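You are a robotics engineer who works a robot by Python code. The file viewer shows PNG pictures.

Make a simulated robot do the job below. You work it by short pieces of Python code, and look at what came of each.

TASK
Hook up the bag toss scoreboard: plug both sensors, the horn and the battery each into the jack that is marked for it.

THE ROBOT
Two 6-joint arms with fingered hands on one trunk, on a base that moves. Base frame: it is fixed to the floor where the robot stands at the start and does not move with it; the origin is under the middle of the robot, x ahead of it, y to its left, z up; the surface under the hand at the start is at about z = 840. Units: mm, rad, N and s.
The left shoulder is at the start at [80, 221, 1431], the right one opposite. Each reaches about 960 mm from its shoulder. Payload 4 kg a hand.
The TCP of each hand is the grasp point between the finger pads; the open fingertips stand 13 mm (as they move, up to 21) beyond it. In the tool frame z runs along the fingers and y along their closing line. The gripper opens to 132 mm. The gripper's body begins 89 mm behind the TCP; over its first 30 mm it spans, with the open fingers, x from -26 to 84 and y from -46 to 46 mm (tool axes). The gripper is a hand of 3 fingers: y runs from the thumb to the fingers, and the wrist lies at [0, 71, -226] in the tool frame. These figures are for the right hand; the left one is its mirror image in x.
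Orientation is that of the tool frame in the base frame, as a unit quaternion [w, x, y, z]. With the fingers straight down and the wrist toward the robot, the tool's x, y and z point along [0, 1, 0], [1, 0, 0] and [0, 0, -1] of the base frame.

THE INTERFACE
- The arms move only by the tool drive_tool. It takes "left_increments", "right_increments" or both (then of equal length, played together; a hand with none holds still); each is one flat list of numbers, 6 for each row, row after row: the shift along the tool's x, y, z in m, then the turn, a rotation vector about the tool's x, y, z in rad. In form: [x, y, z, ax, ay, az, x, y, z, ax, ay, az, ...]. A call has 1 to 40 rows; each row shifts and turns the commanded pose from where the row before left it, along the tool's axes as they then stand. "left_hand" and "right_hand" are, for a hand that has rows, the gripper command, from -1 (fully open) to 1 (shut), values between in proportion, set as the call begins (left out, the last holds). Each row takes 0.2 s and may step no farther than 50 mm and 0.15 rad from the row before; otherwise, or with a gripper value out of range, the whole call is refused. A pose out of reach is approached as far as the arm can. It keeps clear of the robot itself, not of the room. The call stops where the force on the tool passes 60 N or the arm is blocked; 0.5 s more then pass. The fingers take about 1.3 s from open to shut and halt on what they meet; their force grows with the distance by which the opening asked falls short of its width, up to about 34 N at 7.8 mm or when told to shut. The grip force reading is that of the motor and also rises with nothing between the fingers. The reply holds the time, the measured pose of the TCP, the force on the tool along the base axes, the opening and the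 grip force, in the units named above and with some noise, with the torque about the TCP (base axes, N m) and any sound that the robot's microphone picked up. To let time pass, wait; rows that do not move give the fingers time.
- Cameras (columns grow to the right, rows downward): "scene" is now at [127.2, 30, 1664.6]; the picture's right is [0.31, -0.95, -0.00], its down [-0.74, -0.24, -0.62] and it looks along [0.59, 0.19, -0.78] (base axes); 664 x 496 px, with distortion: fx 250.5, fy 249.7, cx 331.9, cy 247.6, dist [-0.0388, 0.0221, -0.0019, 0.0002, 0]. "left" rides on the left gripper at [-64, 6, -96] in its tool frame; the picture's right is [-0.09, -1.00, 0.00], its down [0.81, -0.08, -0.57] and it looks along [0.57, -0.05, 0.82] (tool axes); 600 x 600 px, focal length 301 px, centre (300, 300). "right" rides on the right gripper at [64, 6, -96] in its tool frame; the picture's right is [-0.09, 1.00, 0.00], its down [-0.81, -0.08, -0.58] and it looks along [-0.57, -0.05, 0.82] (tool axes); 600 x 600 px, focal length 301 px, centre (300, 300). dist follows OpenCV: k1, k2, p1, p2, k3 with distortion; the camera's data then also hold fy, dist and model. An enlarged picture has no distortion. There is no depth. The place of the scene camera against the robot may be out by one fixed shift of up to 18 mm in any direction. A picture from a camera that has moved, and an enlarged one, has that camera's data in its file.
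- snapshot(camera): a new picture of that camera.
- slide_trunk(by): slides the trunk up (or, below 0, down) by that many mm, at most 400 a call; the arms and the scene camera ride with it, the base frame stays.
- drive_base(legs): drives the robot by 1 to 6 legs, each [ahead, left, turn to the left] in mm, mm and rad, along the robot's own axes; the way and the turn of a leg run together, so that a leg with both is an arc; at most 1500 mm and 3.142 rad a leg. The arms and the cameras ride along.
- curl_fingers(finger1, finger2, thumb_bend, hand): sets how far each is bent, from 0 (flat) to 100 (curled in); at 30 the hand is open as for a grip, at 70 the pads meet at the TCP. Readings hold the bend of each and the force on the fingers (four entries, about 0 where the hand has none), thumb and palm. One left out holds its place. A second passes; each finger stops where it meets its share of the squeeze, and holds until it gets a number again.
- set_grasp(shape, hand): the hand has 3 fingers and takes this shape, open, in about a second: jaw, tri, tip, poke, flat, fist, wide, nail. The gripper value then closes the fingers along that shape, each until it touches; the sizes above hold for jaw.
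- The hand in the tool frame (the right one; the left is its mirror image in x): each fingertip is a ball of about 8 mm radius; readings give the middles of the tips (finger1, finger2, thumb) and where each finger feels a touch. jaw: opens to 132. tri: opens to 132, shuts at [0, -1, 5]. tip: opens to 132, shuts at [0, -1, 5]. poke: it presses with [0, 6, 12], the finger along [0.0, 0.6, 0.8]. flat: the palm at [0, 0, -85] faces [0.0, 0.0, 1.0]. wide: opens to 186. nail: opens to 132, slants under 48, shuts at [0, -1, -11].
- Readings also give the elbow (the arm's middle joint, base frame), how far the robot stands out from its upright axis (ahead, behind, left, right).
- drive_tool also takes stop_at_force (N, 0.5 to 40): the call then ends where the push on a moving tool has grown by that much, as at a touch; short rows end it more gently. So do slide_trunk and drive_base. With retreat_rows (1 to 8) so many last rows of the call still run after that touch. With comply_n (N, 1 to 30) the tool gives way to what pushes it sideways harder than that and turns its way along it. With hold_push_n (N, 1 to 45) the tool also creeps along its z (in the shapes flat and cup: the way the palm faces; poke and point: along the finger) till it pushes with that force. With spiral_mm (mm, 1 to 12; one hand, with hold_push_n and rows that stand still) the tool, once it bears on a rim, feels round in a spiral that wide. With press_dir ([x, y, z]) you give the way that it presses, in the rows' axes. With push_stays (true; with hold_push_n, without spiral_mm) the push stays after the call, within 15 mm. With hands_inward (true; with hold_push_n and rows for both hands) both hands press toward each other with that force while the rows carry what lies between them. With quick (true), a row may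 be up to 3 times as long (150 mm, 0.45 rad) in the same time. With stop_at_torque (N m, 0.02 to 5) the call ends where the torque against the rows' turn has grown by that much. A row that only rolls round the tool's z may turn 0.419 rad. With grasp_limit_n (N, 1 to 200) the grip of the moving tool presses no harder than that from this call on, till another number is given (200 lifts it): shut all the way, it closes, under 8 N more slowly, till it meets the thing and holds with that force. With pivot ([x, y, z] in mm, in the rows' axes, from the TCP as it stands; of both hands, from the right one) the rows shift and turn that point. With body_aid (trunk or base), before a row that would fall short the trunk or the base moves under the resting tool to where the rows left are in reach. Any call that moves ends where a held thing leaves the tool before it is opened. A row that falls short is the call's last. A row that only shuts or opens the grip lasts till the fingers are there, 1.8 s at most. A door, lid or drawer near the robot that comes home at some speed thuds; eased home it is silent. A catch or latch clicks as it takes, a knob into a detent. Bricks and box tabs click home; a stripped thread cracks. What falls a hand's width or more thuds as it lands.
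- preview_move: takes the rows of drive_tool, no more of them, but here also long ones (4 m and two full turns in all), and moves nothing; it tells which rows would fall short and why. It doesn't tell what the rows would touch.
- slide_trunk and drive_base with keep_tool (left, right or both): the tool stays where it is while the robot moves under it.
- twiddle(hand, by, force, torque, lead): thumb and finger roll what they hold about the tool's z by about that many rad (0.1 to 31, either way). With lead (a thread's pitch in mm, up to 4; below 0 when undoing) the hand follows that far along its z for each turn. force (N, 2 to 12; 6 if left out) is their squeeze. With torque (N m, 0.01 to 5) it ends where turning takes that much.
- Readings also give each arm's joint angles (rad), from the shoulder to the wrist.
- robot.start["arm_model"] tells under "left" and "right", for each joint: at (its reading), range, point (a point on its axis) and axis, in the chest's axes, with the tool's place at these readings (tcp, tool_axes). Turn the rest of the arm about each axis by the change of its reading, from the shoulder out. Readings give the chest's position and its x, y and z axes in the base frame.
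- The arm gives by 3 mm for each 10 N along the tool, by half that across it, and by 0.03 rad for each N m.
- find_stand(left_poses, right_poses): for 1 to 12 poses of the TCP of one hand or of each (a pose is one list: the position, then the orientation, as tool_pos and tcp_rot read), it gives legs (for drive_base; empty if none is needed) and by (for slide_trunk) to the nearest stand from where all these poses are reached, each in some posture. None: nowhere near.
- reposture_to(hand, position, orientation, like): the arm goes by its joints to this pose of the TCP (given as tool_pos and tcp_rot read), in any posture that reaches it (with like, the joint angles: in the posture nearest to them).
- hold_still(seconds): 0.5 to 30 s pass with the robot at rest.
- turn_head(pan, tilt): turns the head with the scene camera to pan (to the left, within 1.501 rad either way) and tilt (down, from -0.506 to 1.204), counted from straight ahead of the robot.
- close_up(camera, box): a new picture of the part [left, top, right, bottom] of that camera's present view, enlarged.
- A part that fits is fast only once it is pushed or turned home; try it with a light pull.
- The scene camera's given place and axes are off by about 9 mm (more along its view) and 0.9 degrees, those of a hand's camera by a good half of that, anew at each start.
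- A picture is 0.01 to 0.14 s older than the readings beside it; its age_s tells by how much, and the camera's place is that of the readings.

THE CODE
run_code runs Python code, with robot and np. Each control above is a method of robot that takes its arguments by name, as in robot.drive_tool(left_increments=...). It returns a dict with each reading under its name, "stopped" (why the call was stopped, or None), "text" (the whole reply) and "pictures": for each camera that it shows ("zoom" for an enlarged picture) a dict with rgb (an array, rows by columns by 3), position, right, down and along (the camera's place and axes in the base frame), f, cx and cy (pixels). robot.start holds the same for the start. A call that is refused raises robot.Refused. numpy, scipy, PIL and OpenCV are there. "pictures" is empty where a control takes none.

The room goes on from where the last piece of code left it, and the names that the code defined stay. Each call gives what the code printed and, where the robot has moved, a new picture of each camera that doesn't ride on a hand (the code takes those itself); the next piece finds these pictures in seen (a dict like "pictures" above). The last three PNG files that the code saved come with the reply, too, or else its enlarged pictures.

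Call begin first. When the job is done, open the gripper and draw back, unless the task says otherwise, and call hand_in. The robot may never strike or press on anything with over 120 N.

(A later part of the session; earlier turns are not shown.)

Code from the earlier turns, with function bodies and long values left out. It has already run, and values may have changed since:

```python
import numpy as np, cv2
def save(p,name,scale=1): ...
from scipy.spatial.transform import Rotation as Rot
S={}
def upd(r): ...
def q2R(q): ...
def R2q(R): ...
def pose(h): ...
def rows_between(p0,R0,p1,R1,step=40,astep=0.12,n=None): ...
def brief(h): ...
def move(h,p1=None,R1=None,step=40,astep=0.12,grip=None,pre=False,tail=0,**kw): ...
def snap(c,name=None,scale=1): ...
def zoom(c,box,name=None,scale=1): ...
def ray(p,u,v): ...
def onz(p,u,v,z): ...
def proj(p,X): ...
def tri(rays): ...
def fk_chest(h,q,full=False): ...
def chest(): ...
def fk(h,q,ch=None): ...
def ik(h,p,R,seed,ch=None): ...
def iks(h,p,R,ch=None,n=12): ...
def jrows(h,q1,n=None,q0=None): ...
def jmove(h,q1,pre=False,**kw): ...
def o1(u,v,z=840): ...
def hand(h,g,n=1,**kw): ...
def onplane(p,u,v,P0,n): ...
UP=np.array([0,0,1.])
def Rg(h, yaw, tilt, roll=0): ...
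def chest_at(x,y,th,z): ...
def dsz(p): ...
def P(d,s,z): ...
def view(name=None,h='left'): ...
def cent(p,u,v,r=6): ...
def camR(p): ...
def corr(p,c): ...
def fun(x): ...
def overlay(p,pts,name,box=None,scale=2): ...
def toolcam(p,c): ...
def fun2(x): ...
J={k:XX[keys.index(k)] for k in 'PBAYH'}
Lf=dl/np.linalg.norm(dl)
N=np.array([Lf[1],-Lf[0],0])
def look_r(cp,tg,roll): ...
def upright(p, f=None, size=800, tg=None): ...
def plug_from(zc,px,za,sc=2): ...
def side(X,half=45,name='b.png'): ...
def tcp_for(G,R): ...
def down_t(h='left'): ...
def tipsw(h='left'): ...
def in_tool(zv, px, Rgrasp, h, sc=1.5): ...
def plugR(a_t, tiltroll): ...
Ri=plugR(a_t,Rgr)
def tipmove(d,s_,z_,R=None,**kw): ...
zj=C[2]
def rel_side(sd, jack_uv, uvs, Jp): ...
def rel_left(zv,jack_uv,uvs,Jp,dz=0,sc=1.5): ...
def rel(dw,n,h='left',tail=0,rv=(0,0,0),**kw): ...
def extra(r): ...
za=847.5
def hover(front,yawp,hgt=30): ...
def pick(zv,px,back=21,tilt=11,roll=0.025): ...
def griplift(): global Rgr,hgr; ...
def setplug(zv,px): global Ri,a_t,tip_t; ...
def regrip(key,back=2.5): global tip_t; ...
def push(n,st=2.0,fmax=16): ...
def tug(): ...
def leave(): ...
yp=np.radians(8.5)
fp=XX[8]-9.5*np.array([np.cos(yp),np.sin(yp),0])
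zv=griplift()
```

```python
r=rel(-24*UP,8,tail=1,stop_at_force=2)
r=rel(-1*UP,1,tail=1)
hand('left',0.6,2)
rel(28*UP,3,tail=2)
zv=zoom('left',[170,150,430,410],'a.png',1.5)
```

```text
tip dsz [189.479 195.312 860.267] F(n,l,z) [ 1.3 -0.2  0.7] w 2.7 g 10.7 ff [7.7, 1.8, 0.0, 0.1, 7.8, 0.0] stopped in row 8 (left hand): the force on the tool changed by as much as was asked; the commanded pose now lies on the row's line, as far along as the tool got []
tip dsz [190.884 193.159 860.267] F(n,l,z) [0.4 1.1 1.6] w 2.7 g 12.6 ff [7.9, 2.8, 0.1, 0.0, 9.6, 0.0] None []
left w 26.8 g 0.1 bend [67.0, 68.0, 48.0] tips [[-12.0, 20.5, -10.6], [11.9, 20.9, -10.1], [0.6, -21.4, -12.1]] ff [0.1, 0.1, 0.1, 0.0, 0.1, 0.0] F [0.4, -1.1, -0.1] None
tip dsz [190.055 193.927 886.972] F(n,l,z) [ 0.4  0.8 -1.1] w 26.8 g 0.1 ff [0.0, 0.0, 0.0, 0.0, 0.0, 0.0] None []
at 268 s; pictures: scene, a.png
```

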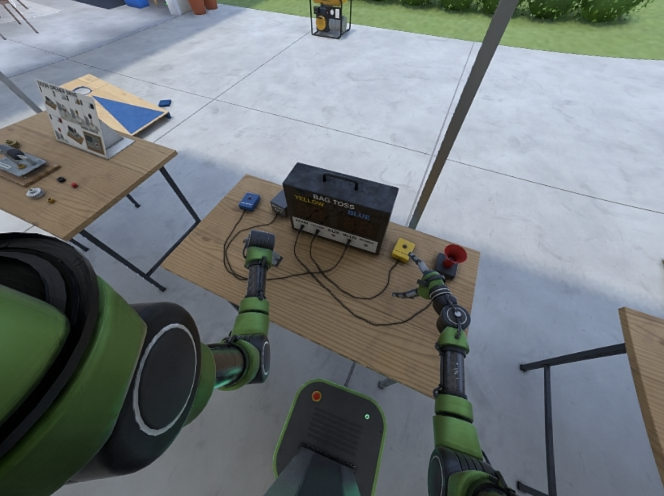

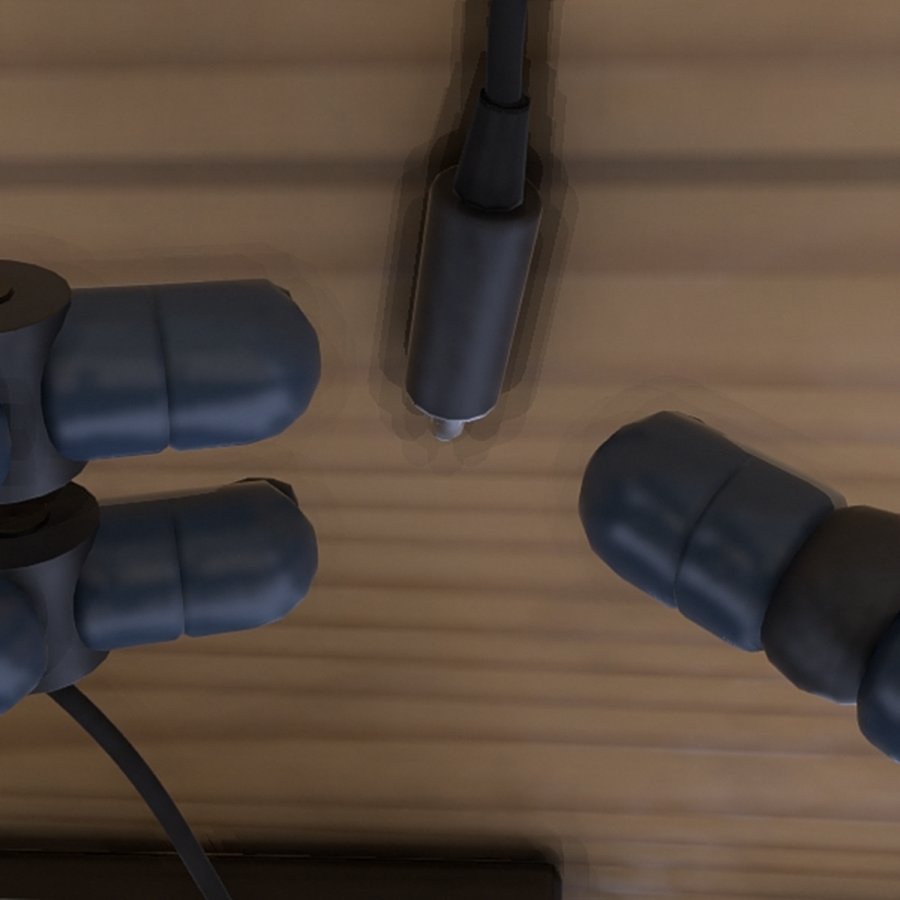

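```python
zv=pick(zv,dict(tip=(446,438),fl=(406,388),fr=(501,397),rl=(430,192),rr=(543,201),rel=(506,87)),back=20.5,tilt=11,roll=0.025)
```

```text
front [609.966 377.864 847.5  ] rear [578.244 374.358 847.5  ] yaw 6.202315069856772 len 31.915263830961237 pin 9.20467606428502 dia 13.752265182450428 13.744346456129186
left t 268.9 pos [593.1 375.9 848.5] x [0.975 0.111 0.194] y [ 0.108 -0.994  0.025] z [ 0.195 -0.003 -0.981] F [0.0, 0.5, 0.0] T [-0.01, 0.01, 0.0] w 26.8 g 0.1 stop None
left t 271.0 pos [591.3 376.6 840. ] x [0.975 0.11  0.192] y [ 0.108 -0.994  0.023] z [ 0.193 -0.001 -0.981] F [-0.3, 0.5, 1.1] T [0.01, -0.02, -0.02] w 26.0 g 0.1 stop stopped in row 8 (left hand): the force on the tool changed by as much as was asked; the commanded pose now lies on the row's line, as far along as the tool got
[0.1, 0.0, 0.1, 0.0, 1.2, 0.0] [589.043 376.913 851.276] [589.586 375.65  847.5  ]
left w 27.0 g 0.1 bend [67.0, 67.0, 48.0] tips [[-12.0, 20.5, -10.6], [11.9, 20.9, -10.1], [0.6, -21.4, -12.1]] ff [1.4, 0.0, 0.0, 0.1, 2.6, 0.0] F [-0.8, 0.1, 3.8] None
left t 272.2 pos [592.3 376.3 839.8] x [0.975 0.108 0.192] y [ 0.106 -0.994  0.022] z [ 0.193 -0.001 -0.981] F [-0.8, 0.1, 3.8] T [0.04, 0.04, 0.0] w 27.0 g 0.1 stop None
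at 272 s; pictures: scene, a.png
```

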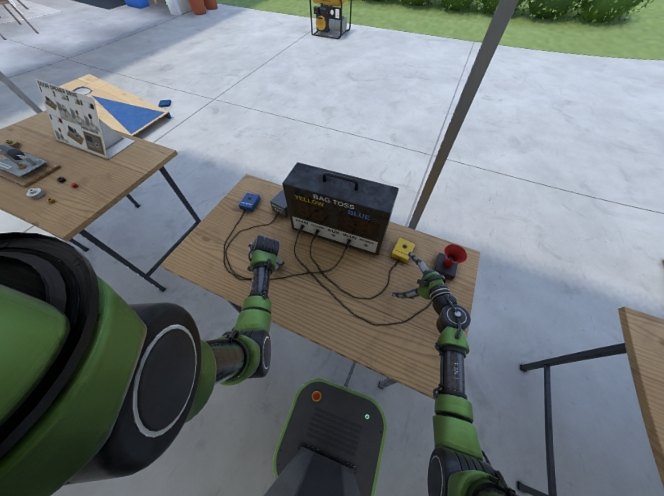

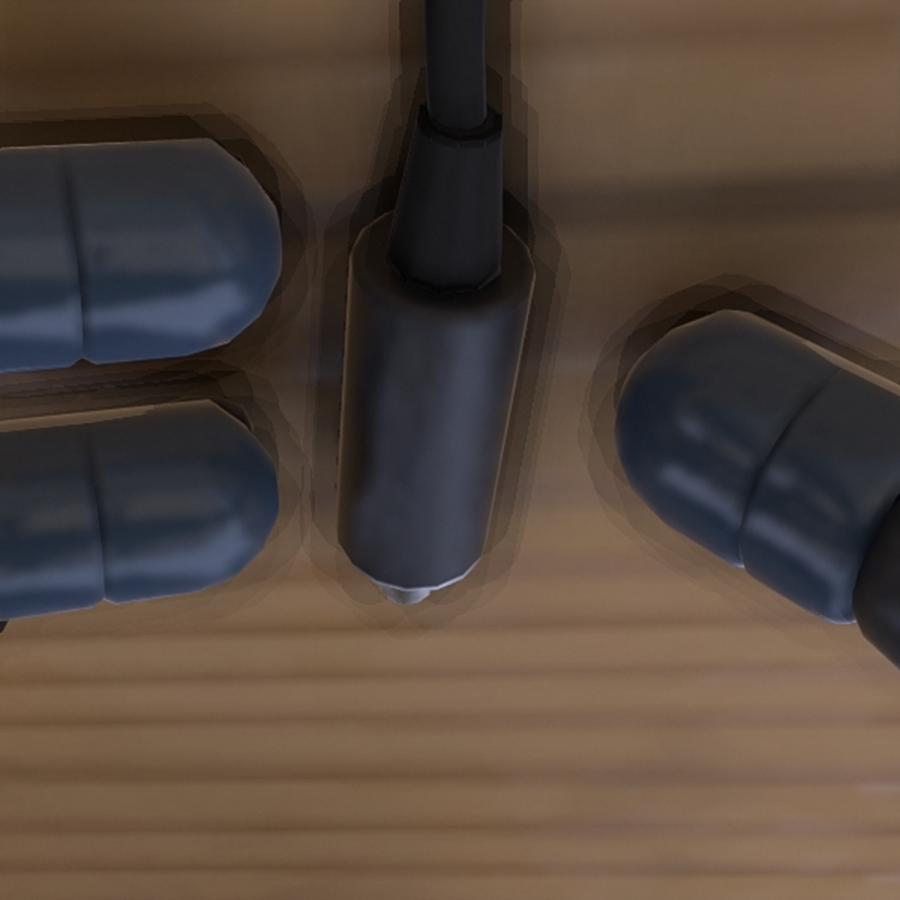

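```python
r=hand('left',1.0,8,hold_push_n=5,press_dir=down_t(),grasp_limit_n=6)
r=hand('left',1.0,4,hold_push_n=5,press_dir=down_t(),grasp_limit_n=11);brief('left')
p_,Rgr=pose('left');hgr=za-p_[2];print('h',hgr)
z0=zoom('left',[200,200,400,400],'c.png',1.5)
rel(14*UP,3,tail=5)
zv=zoom('left',[200,200,400,400],'a.png',1.5)
sd=side(pose('left')[0]+10*N+[0,0,10],28)
```

```text
left w 11.1 g 6.1 bend [73.0, 73.0, 53.0] tips [[-11.2, 12.4, -12.3], [11.7, 10.9, -10.9], [-0.5, -13.8, -13.2]] ff [3.4, 2.4, 0.0, 0.0, 6.2, 0.0] F [0.4, 0.8, 3.1] None
left w 11.0 g 11.1 bend [73.0, 73.0, 53.0] tips [[-11.2, 12.4, -12.3], [11.7, 10.9, -10.9], [-0.3, -13.1, -13.8]] ff [6.0, 4.4, 0.0, 0.1, 9.3, 0.1] F [-0.5, -0.6, 4.3] None
left t 275.1 pos [591.5 375.6 838.1] x [0.976 0.108 0.19 ] y [ 0.106 -0.994  0.022] z [ 0.191 -0.002 -0.981] F [-0.5, -0.6, 4.3] T [0.01, 0.04, -0.01] w 11.0 g 11.1 stop None
h 9.399999999999977
tip dsz [188.132 194.738 861.476] F(n,l,z) [0.2 0.  0.6] w 9.7 g 7.8 ff [3.0, 2.7, 0.0, 0.1, 5.6, 0.0] None []
at 277 s; pictures: scene, c.png, a.png, b.png
```

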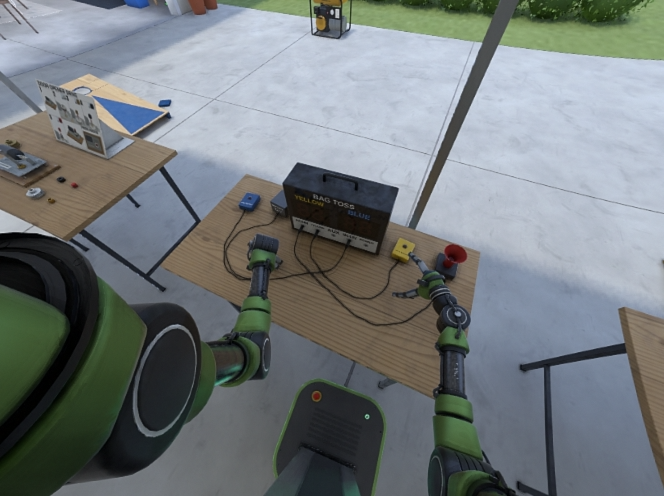

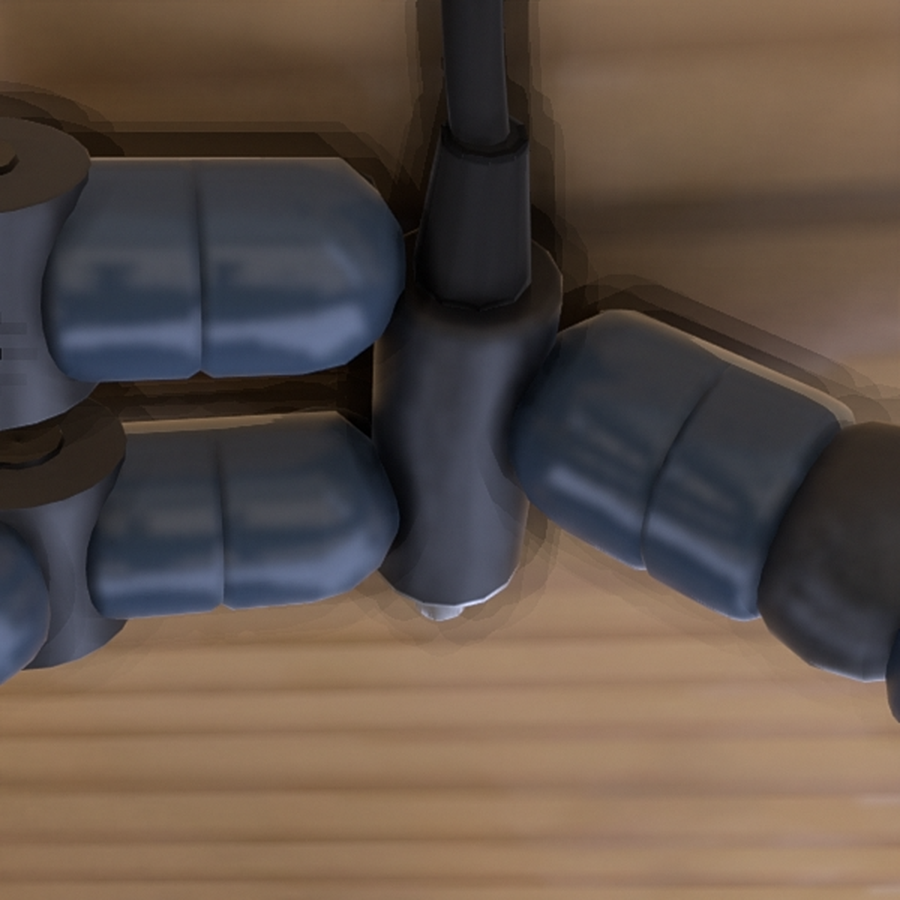

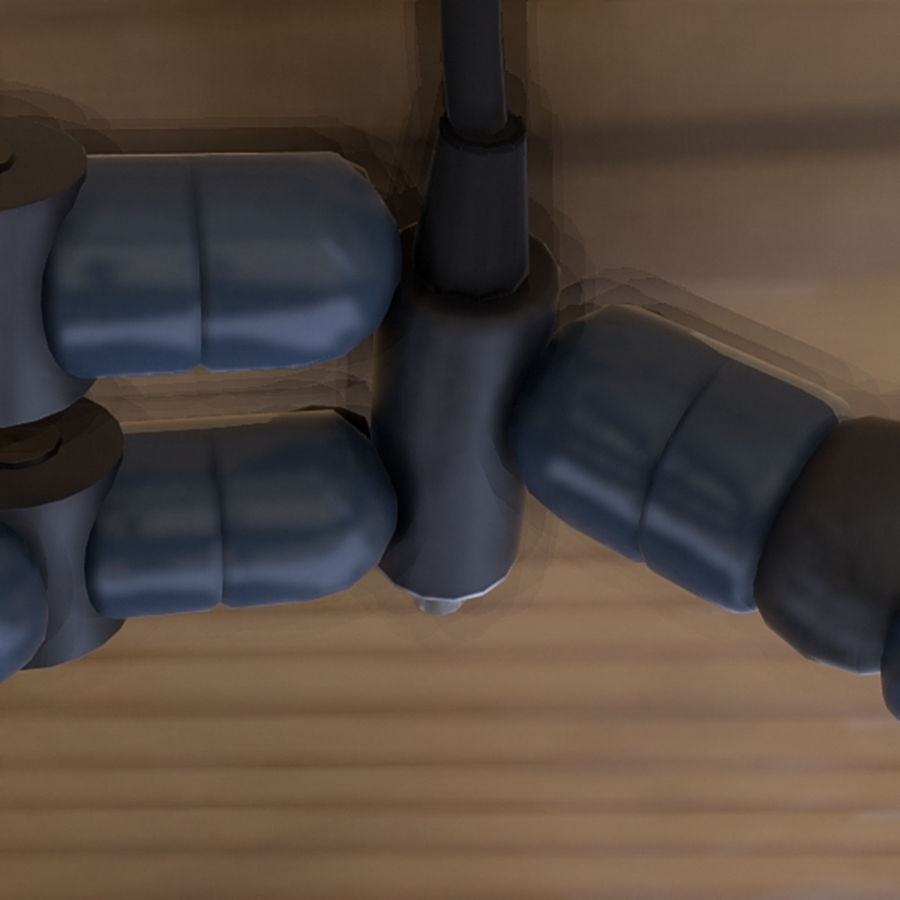

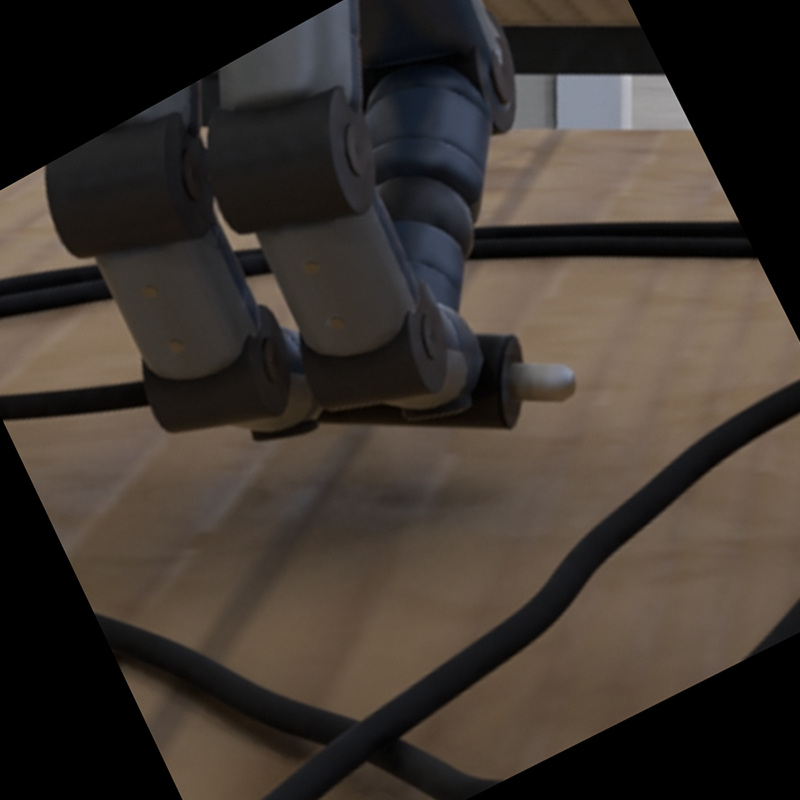

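```python
cp_=[o1(*uv,843) for uv in [(266,308),(262,340),(215,370),(165,405),(146,450),(148,490),(175,520),(215,545),(275,545),(315,520),(328,478)]]
print(sum(np.linalg.norm(a-b) for a,b in zip(cp_[:-1],cp_[1:])),[dsz(x).round().tolist() for x in cp_])
setplug(zv,dict(tip=(438,610),rel=(482,125)))
r=rel(35*UP,5,tail=1)
z2=zoom('scene',[200,180,400,330],'c.png',1.5)
```

```text
599.2723935714987 [[-14.0, 299.0, 843.0], [39.0, 298.0, 843.0], [84.0, 352.0, 843.0], [135.0, 406.0, 843.0], [197.0, 417.0, 843.0], [250.0, 404.0, 843.0], [288.0, 366.0, 843.0], [319.0, 316.0, 843.0], [321.0, 249.0, 843.0], [293.0, 207.0, 843.0], [241.0, 196.0, 843.0]]
{'tip': array([28.942, -1.82 , -3.705]), 'rel': array([-24.219,  -0.435, -13.974])}
[ 0.982 -0.026  0.19 ]
tip dsz [158.4   188.895 893.96 ] F(n,l,z) [ 0.7  0.5 -0.1] w 9.7 g 8.1 ff [2.8, 2.7, 0.0, 0.1, 5.5, 0.1] None []
at 278 s; pictures: scene, c.png
```

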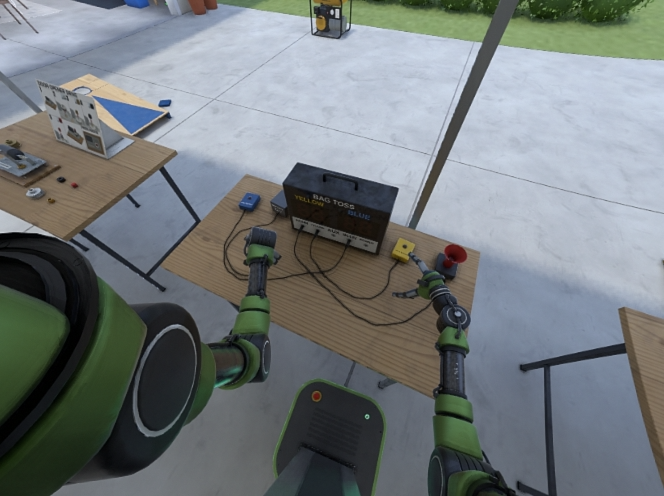

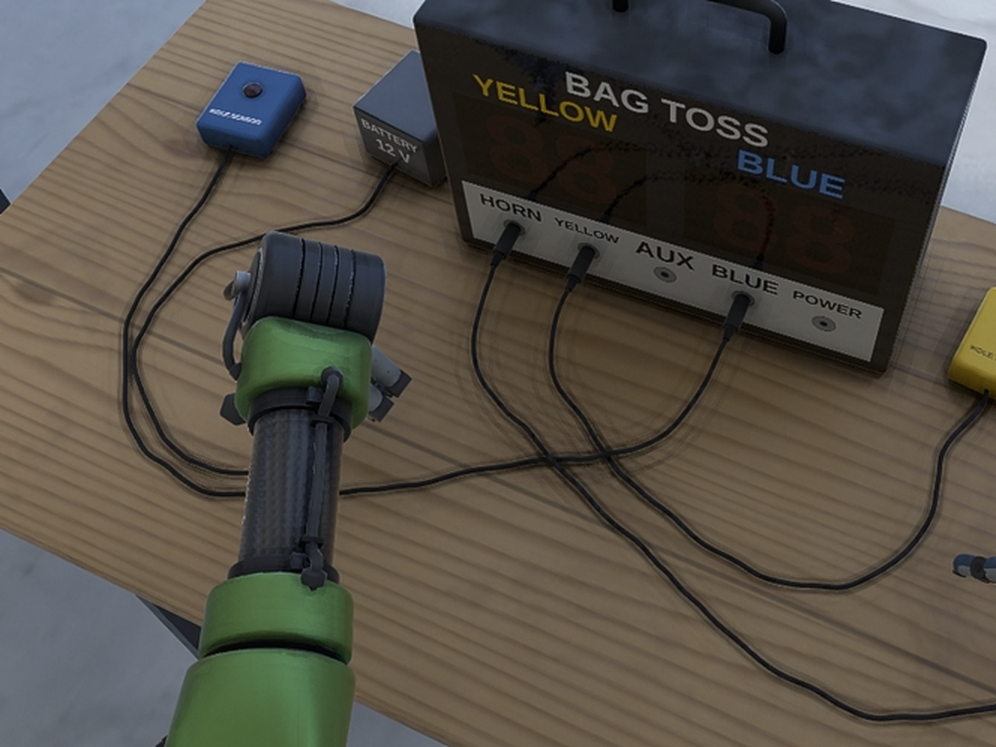

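```python
sP=dsz(J['P'])[1]
for wp in [(140,120,zj+20),(110,20,zj+22),(85,-80,zj+22),(60,sP,zj+12)]:
    r=tipmove(*wp,step=12,stop_at_force=3.5)
    if r['stopped'] or S['left_gripper_width']<8.3: break
zv=zoom('left',[200,220,400,420],'a.png',1.5)
sd=side(pose('left')[0]+20*N+[0,0,10],60)
z2=zoom('scene',[200,180,400,330],'c.png',1.5)
```

```text
left t 282.2 pos [631.6 311.1 902.3] x [0.932 0.312 0.186] y [ 0.313 -0.949  0.02 ] z [ 0.183  0.04  -0.982] F [-0.2, 1.3, 0.5] T [-0.03, 0.04, -0.03] w 9.5 g 7.7 stop None
left t 286.9 pos [697.  226.2 907.4] x [0.931 0.312 0.187] y [ 0.313 -0.949  0.028] z [ 0.186  0.032 -0.982] F [0.3, -0.6, -0.2] T [-0.01, -0.02, -0.02] w 9.5 g 7.7 stop None
left t 291.6 pos [753.7 138.6 905.6] x [0.931 0.31  0.194] y [ 0.311 -0.95   0.023] z [ 0.191  0.039 -0.981] F [-0.1, 0.7, -0.3] T [0.04, 0.01, 0.0] w 8.6 g 7.6 stop None
left t 294.6 pos [794.3  92.8 894.5] x [0.931 0.31  0.194] y [ 0.311 -0.95   0.023] z [ 0.191  0.039 -0.981] F [-0.4, -0.3, -0.5] T [0.0, 0.01, -0.04] w 9.3 g 7.4 stop None
at 295 s; pictures: scene, a.png, b.png, c.png
```

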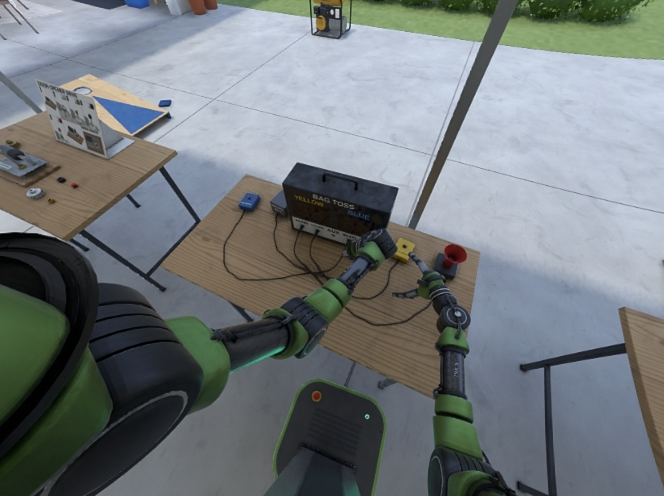

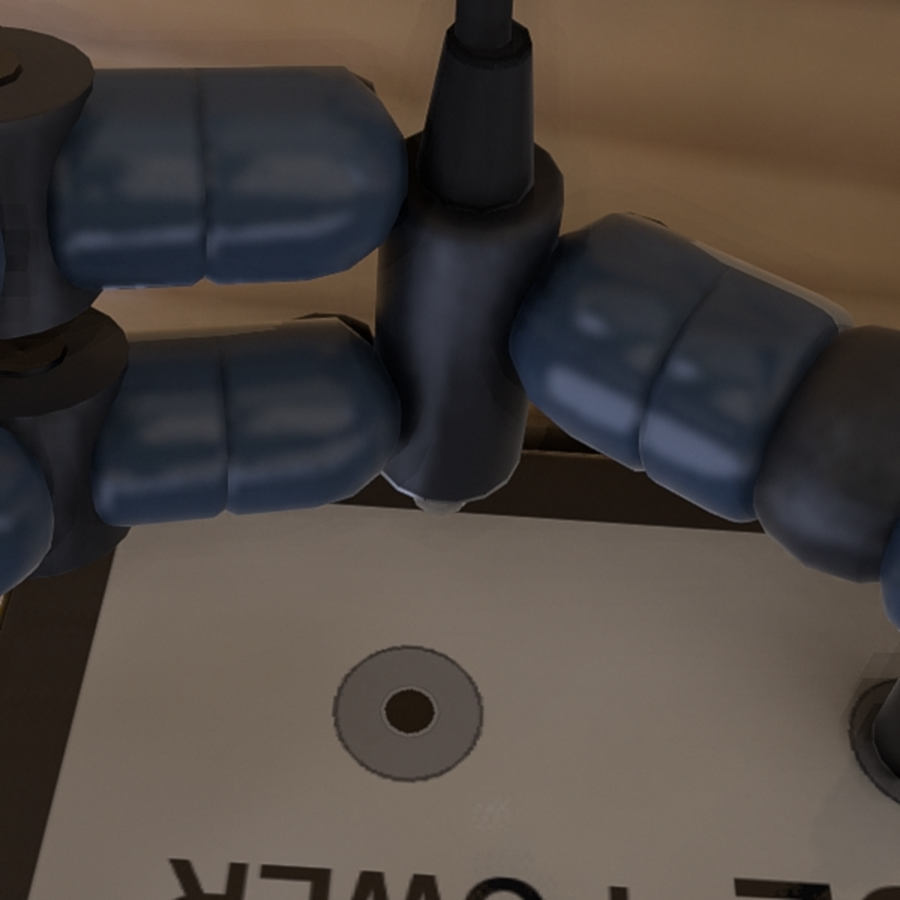

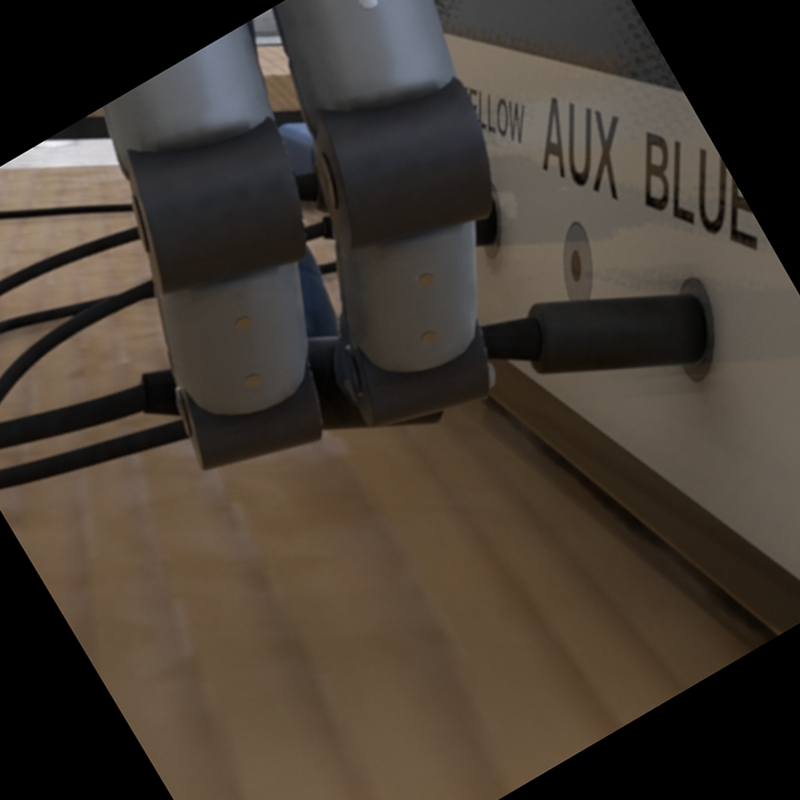

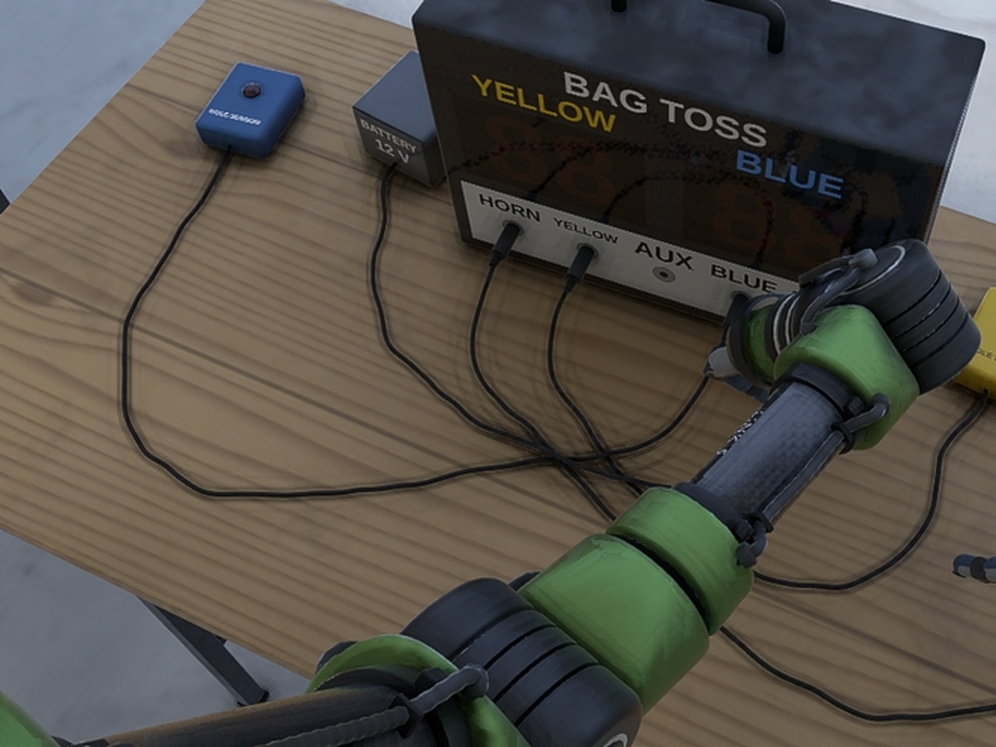

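```python
p_,R_=pose('right');move('right',p_+50*N,R_,step=15,tail=1,stop_at_force=4)
Ri=Rot.from_rotvec(-Lf*np.radians(2.0)).as_matrix()@Ri
print('tilt',np.degrees(np.arcsin(Ri[2,0])))
tipmove(30,sP,zj+2,step=10)
tipmove(11,sP,zj+0.5,step=8,tail=2)
zv=zoom('left',[200,220,400,420],'a.png',1.5)
sd=side(J['P']-25*N+[0,0,5],55)
sd2=side(J['P']-20*N+[0,0,70],110,'c.png')
```

```text
right t 297.2 pos [875.3 -58.3 951.1] x [ 0.573 -0.619 -0.536] y [-0.796 -0.268 -0.542] z [ 0.192  0.738 -0.647] F [-0.5, 0.3, 0.3] T [0.0, -0.01, -0.03] w 132.0 g 0.1 stop None
tilt 12.961737187074327
left t 298.6 pos [825.2 101.9 882.5] x [0.923 0.311 0.225] y [ 0.313 -0.949  0.026] z [ 0.222  0.046 -0.974] F [-0.1, -0.3, -0.4] T [-0.02, 0.01, -0.02] w 9.2 g 8.0 stop None
left t 299.6 pos [843.2 108.4 883.5] x [0.926 0.306 0.223] y [ 0.31  -0.951  0.018] z [ 0.217  0.053 -0.975] F [0.3, 0.3, -0.4] T [-0.01, -0.01, -0.01] w 9.2 g 7.7 stop None
at 300 s; pictures: scene, a.png, b.png, c.png
```

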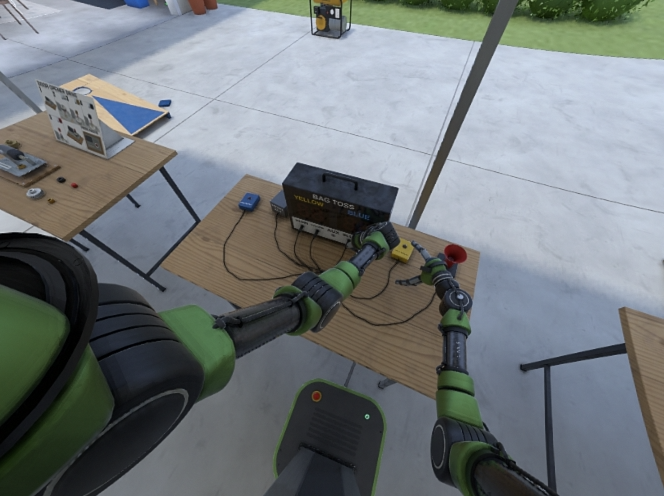

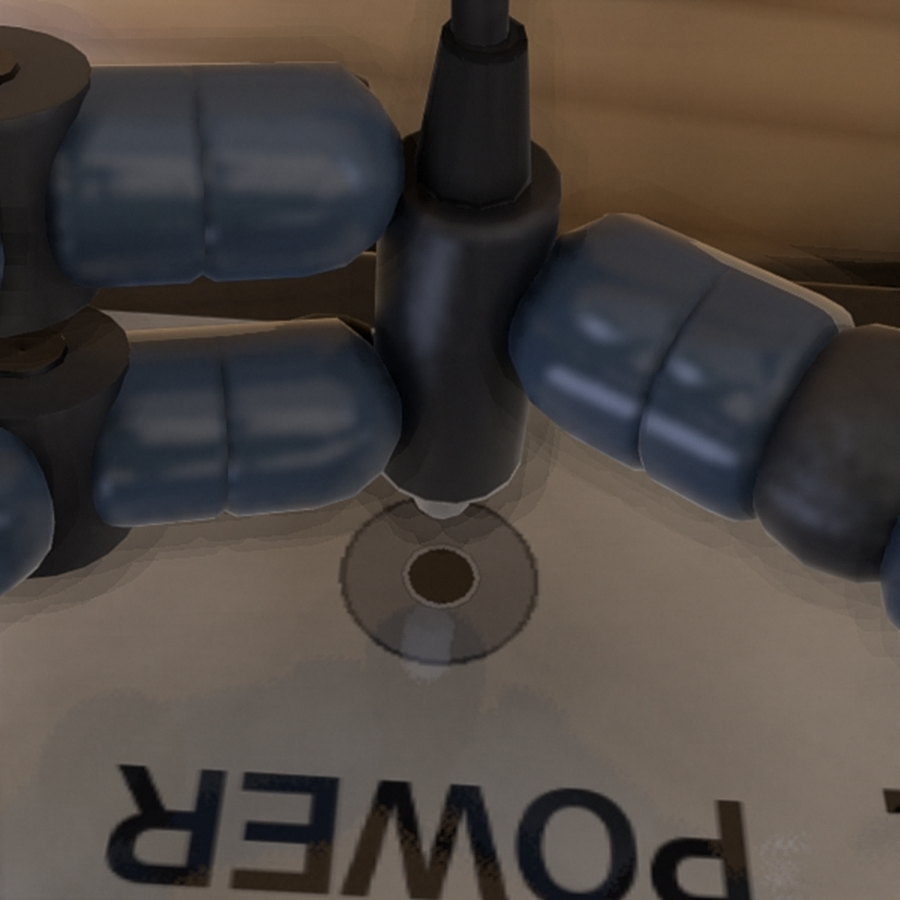

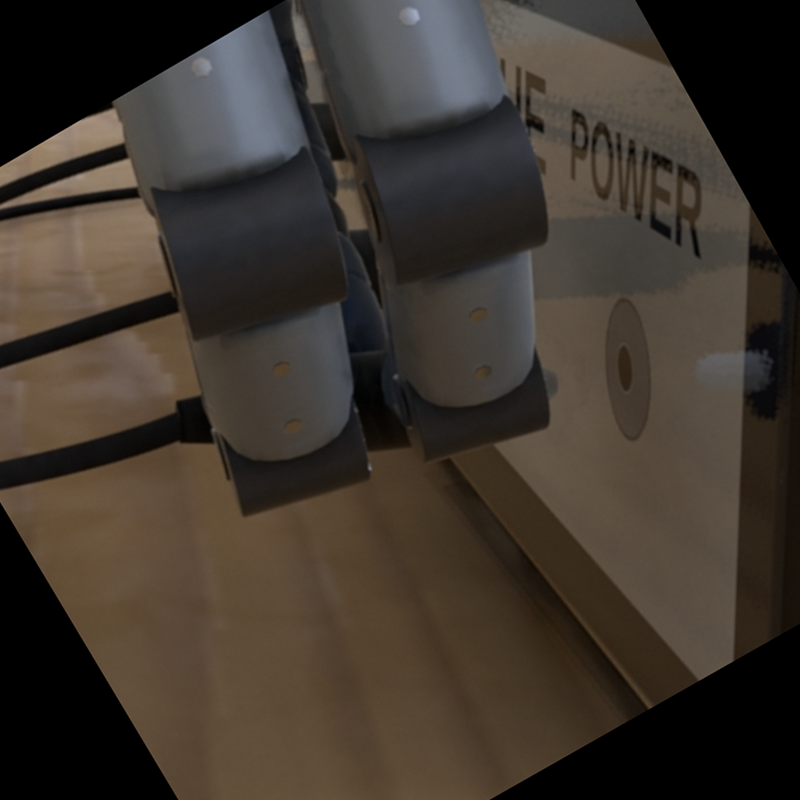

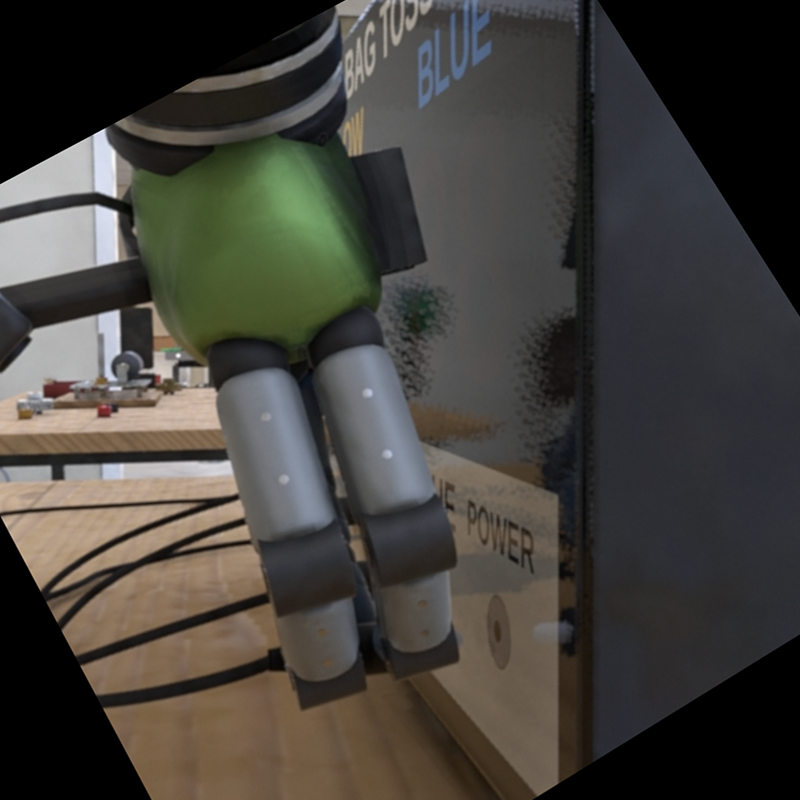

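```python
a,_=rel_side(sd,(625,368),[(557,382),(180,421)],J['P']);print(a,'pitch',np.degrees(np.arctan2(a[0][2]-a[1][2],a[1][0]-a[0][0])))
b_,_=rel_left(zv,(441,576),[(441,511),(484,28)],J['P'],dz=a[0][2]);print(b_)
r=rel((a[0][0]-3.5)*N-b_[0][1]*Lf-0.85*a[0][2]*UP,3,tail=3,stop_at_force=3)
zv=zoom('left',[200,220,400,420],'a.png',1.5)
sd=side(J['P']-25*N+[0,0,5],55)
```

```text
[array([ 9.772,  0.   , -1.424]), array([61.929,  0.   , -3.668])] pitch 2.46399902236262
[array([ 9.367, -0.556, -1.424]), array([65.037, -0.659, -1.424])]
tip dsz [   5.846 -138.907  894.624] F(n,l,z) [-0.5  1.   0.5] w 9.0 g 7.6 ff [2.8, 2.3, 0.1, 0.1, 5.3, 0.0] None []
at 301 s; pictures: scene, a.png, b.png
```

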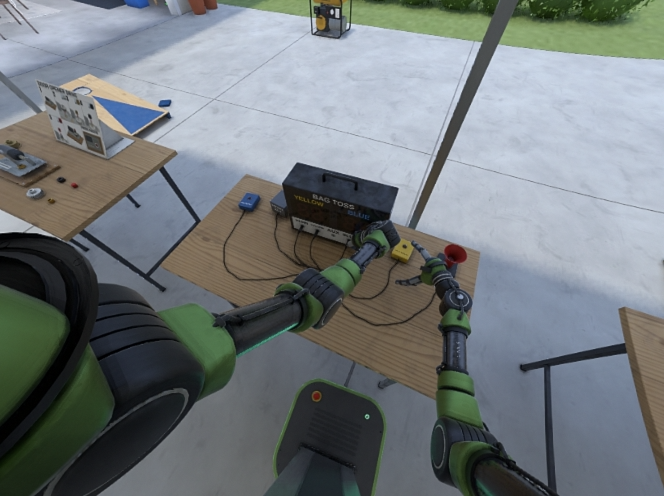

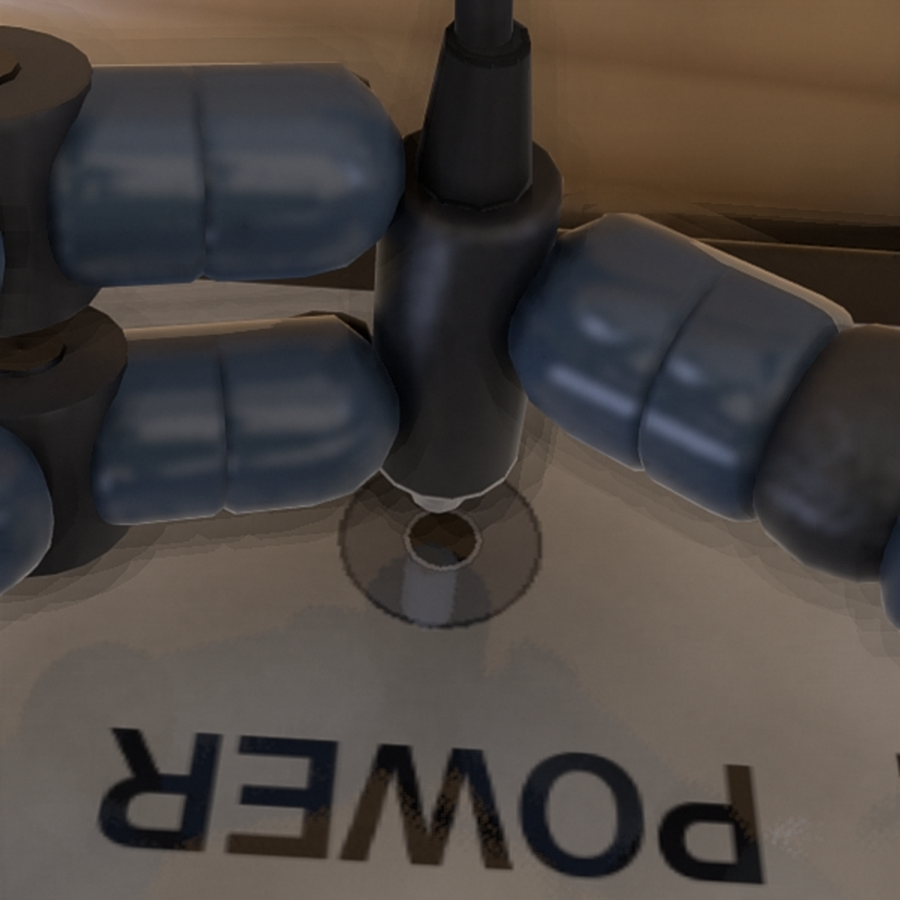

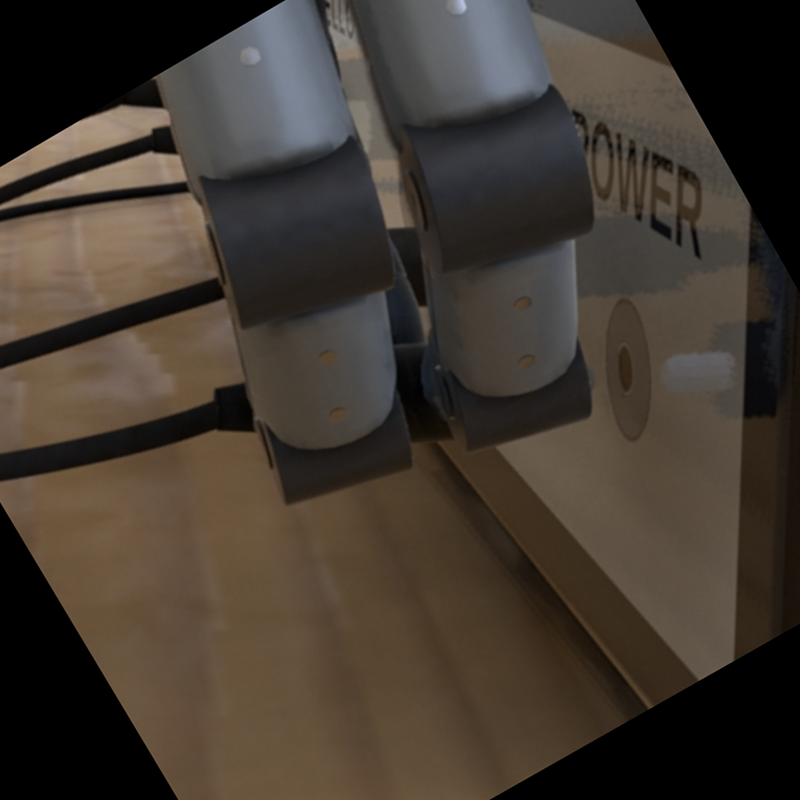

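```python
r=rel(2*N+0.8*UP+0.6*Lf,1,tail=2)
r=rel(8*N,8,tail=2,stop_at_force=5);extra(r)
zv=zoom('left',[200,220,400,420],'a.png',1.5)
sd=side(J['P']-25*N+[0,0,5],55)
```

```text
tip dsz [   3.457 -140.188  893.977] F(n,l,z) [ 0.6  0.7 -0.6] w 9.0 g 8.1 ff [2.7, 2.3, 0.0, 0.0, 5.2, 0.0] None []
tip dsz [  -3.184 -138.896  894.179] F(n,l,z) [-1.9 -0.1 -0.4] w 9.2 g 10.5 ff [4.8, 4.9, 0.0, 0.0, 9.0, 0.0] stopped in row 10 (left hand): the force on the tool changed by as much as was asked; the commanded pose now lies on the row's line, as far along as the tool got []
["stopped in row 10 (left hand): the force on the tool changed by as much as was asked; the commanded pose now lies on the row's line, as far along as the tool got"] meanF [-4.5 -0.3  0.2]
at 305 s; pictures: scene, a.png, b.png
```

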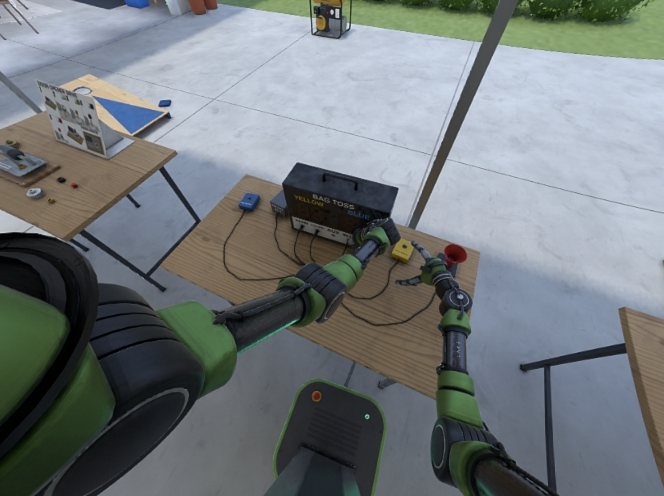

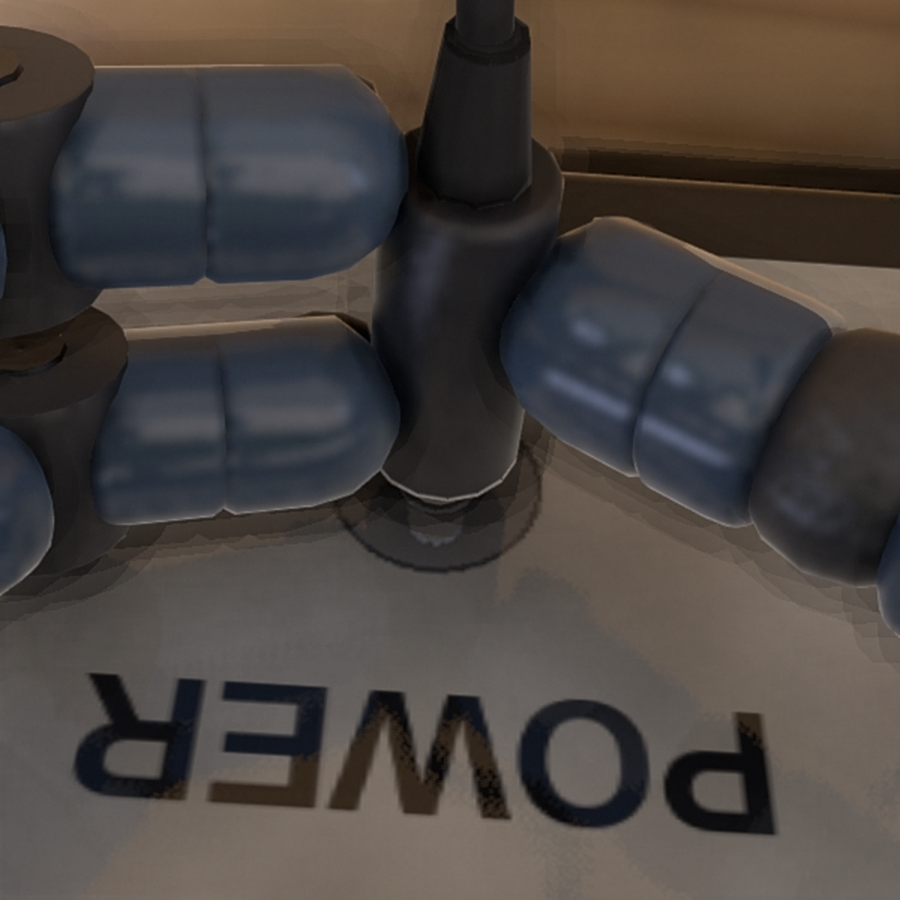

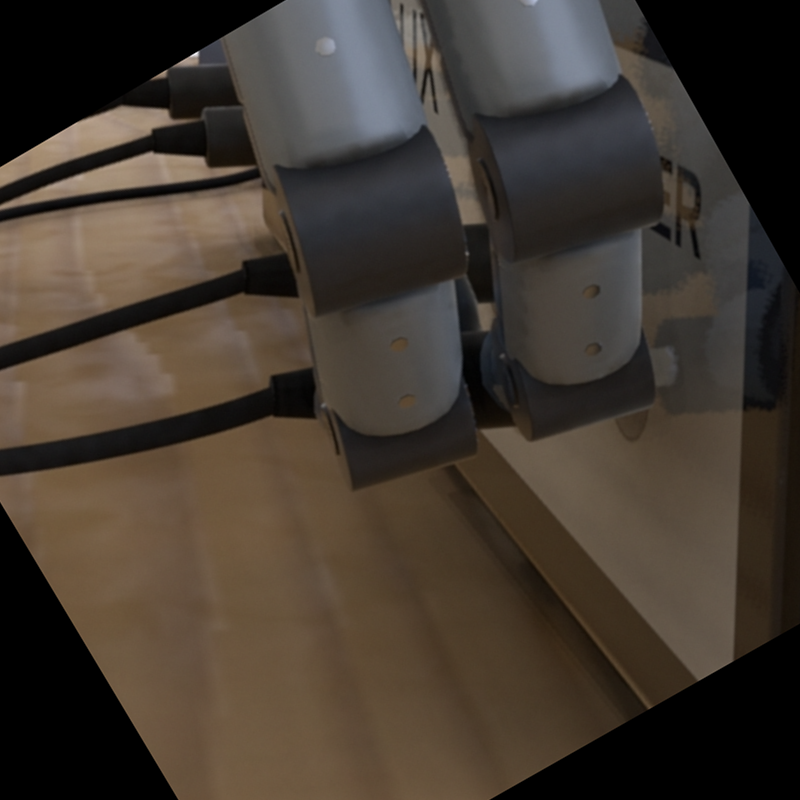

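```python
hand('left',1.0,3,grasp_limit_n=20)
ok=False
for i in range(5):
    r=rel(1.6*N-0.15*UP,2,tail=2);extra(r)
    if 'snap' in r['text']: ok=True;break
    if np.array(r['left_mean force'])@N<-14 or S['left_gripper_width']<7.5: break
print(ok,S.get('left_touch'))
zv=zoom('left',[200,220,400,420],'a.png',1.5)
sd2=side(J['P']-20*N+[0,0,60],110,'c.png')
```

```text
left w 8.6 g 13.9 bend [73.0, 73.0, 54.0] tips [[-11.8, 12.4, -11.7], [11.6, 11.2, -10.2], [-0.6, -13.3, -12.6]] ff [6.9, 7.0, 0.0, 0.0, 13.4, 0.1] F [-2.3, -0.4, 0.3] None
tip dsz [  -4.805 -139.47   894.226] F(n,l,z) [-5.1 -1.3 -0.3] w 8.6 g 19.5 ff [7.7, 8.8, 0.0, 0.0, 15.9, 0.1] None []
[] meanF [-4.9 -0.7  0.3]
tip dsz [  -3.967 -139.084  892.991] F(n,l,z) [-6.2 -1.   0.9] w 8.6 g 19.5 ff [7.5, 10.3, 0.0, 0.0, 17.1, 0.0] None []
[] meanF [-6.6 -1.2  1. ]
tip dsz [  -4.375 -140.378  892.326] F(n,l,z) [-9.5 -1.   2.2] w 8.7 g 19.8 ff [7.7, 10.9, 0.1, 0.0, 17.3, 0.0] None []
[] meanF [-9.4 -1.2  1.7]
tip dsz [  -5.775 -139.669  891.336] F(n,l,z) [-12.9  -2.4   2.7] w 8.8 g 20.1 ff [7.9, 10.9, 0.0, 0.0, 18.2, 0.1] None []
[] meanF [-12.1  -1.1   2.9]
tip dsz [  -6.171 -139.64   891.014] F(n,l,z) [-14.9  -1.2   1.4] w 8.8 g 20.1 ff [8.0, 11.4, 0.0, 0.0, 18.3, 0.0] None []
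[] meanF [-15.   -1.1   2.6]
False [[-12.1, 6.2, -10.4], [12.8, 5.5, -6.1], [-0.1, -6.6, -11.0]]
at 311 s; pictures: scene, a.png, c.png
```

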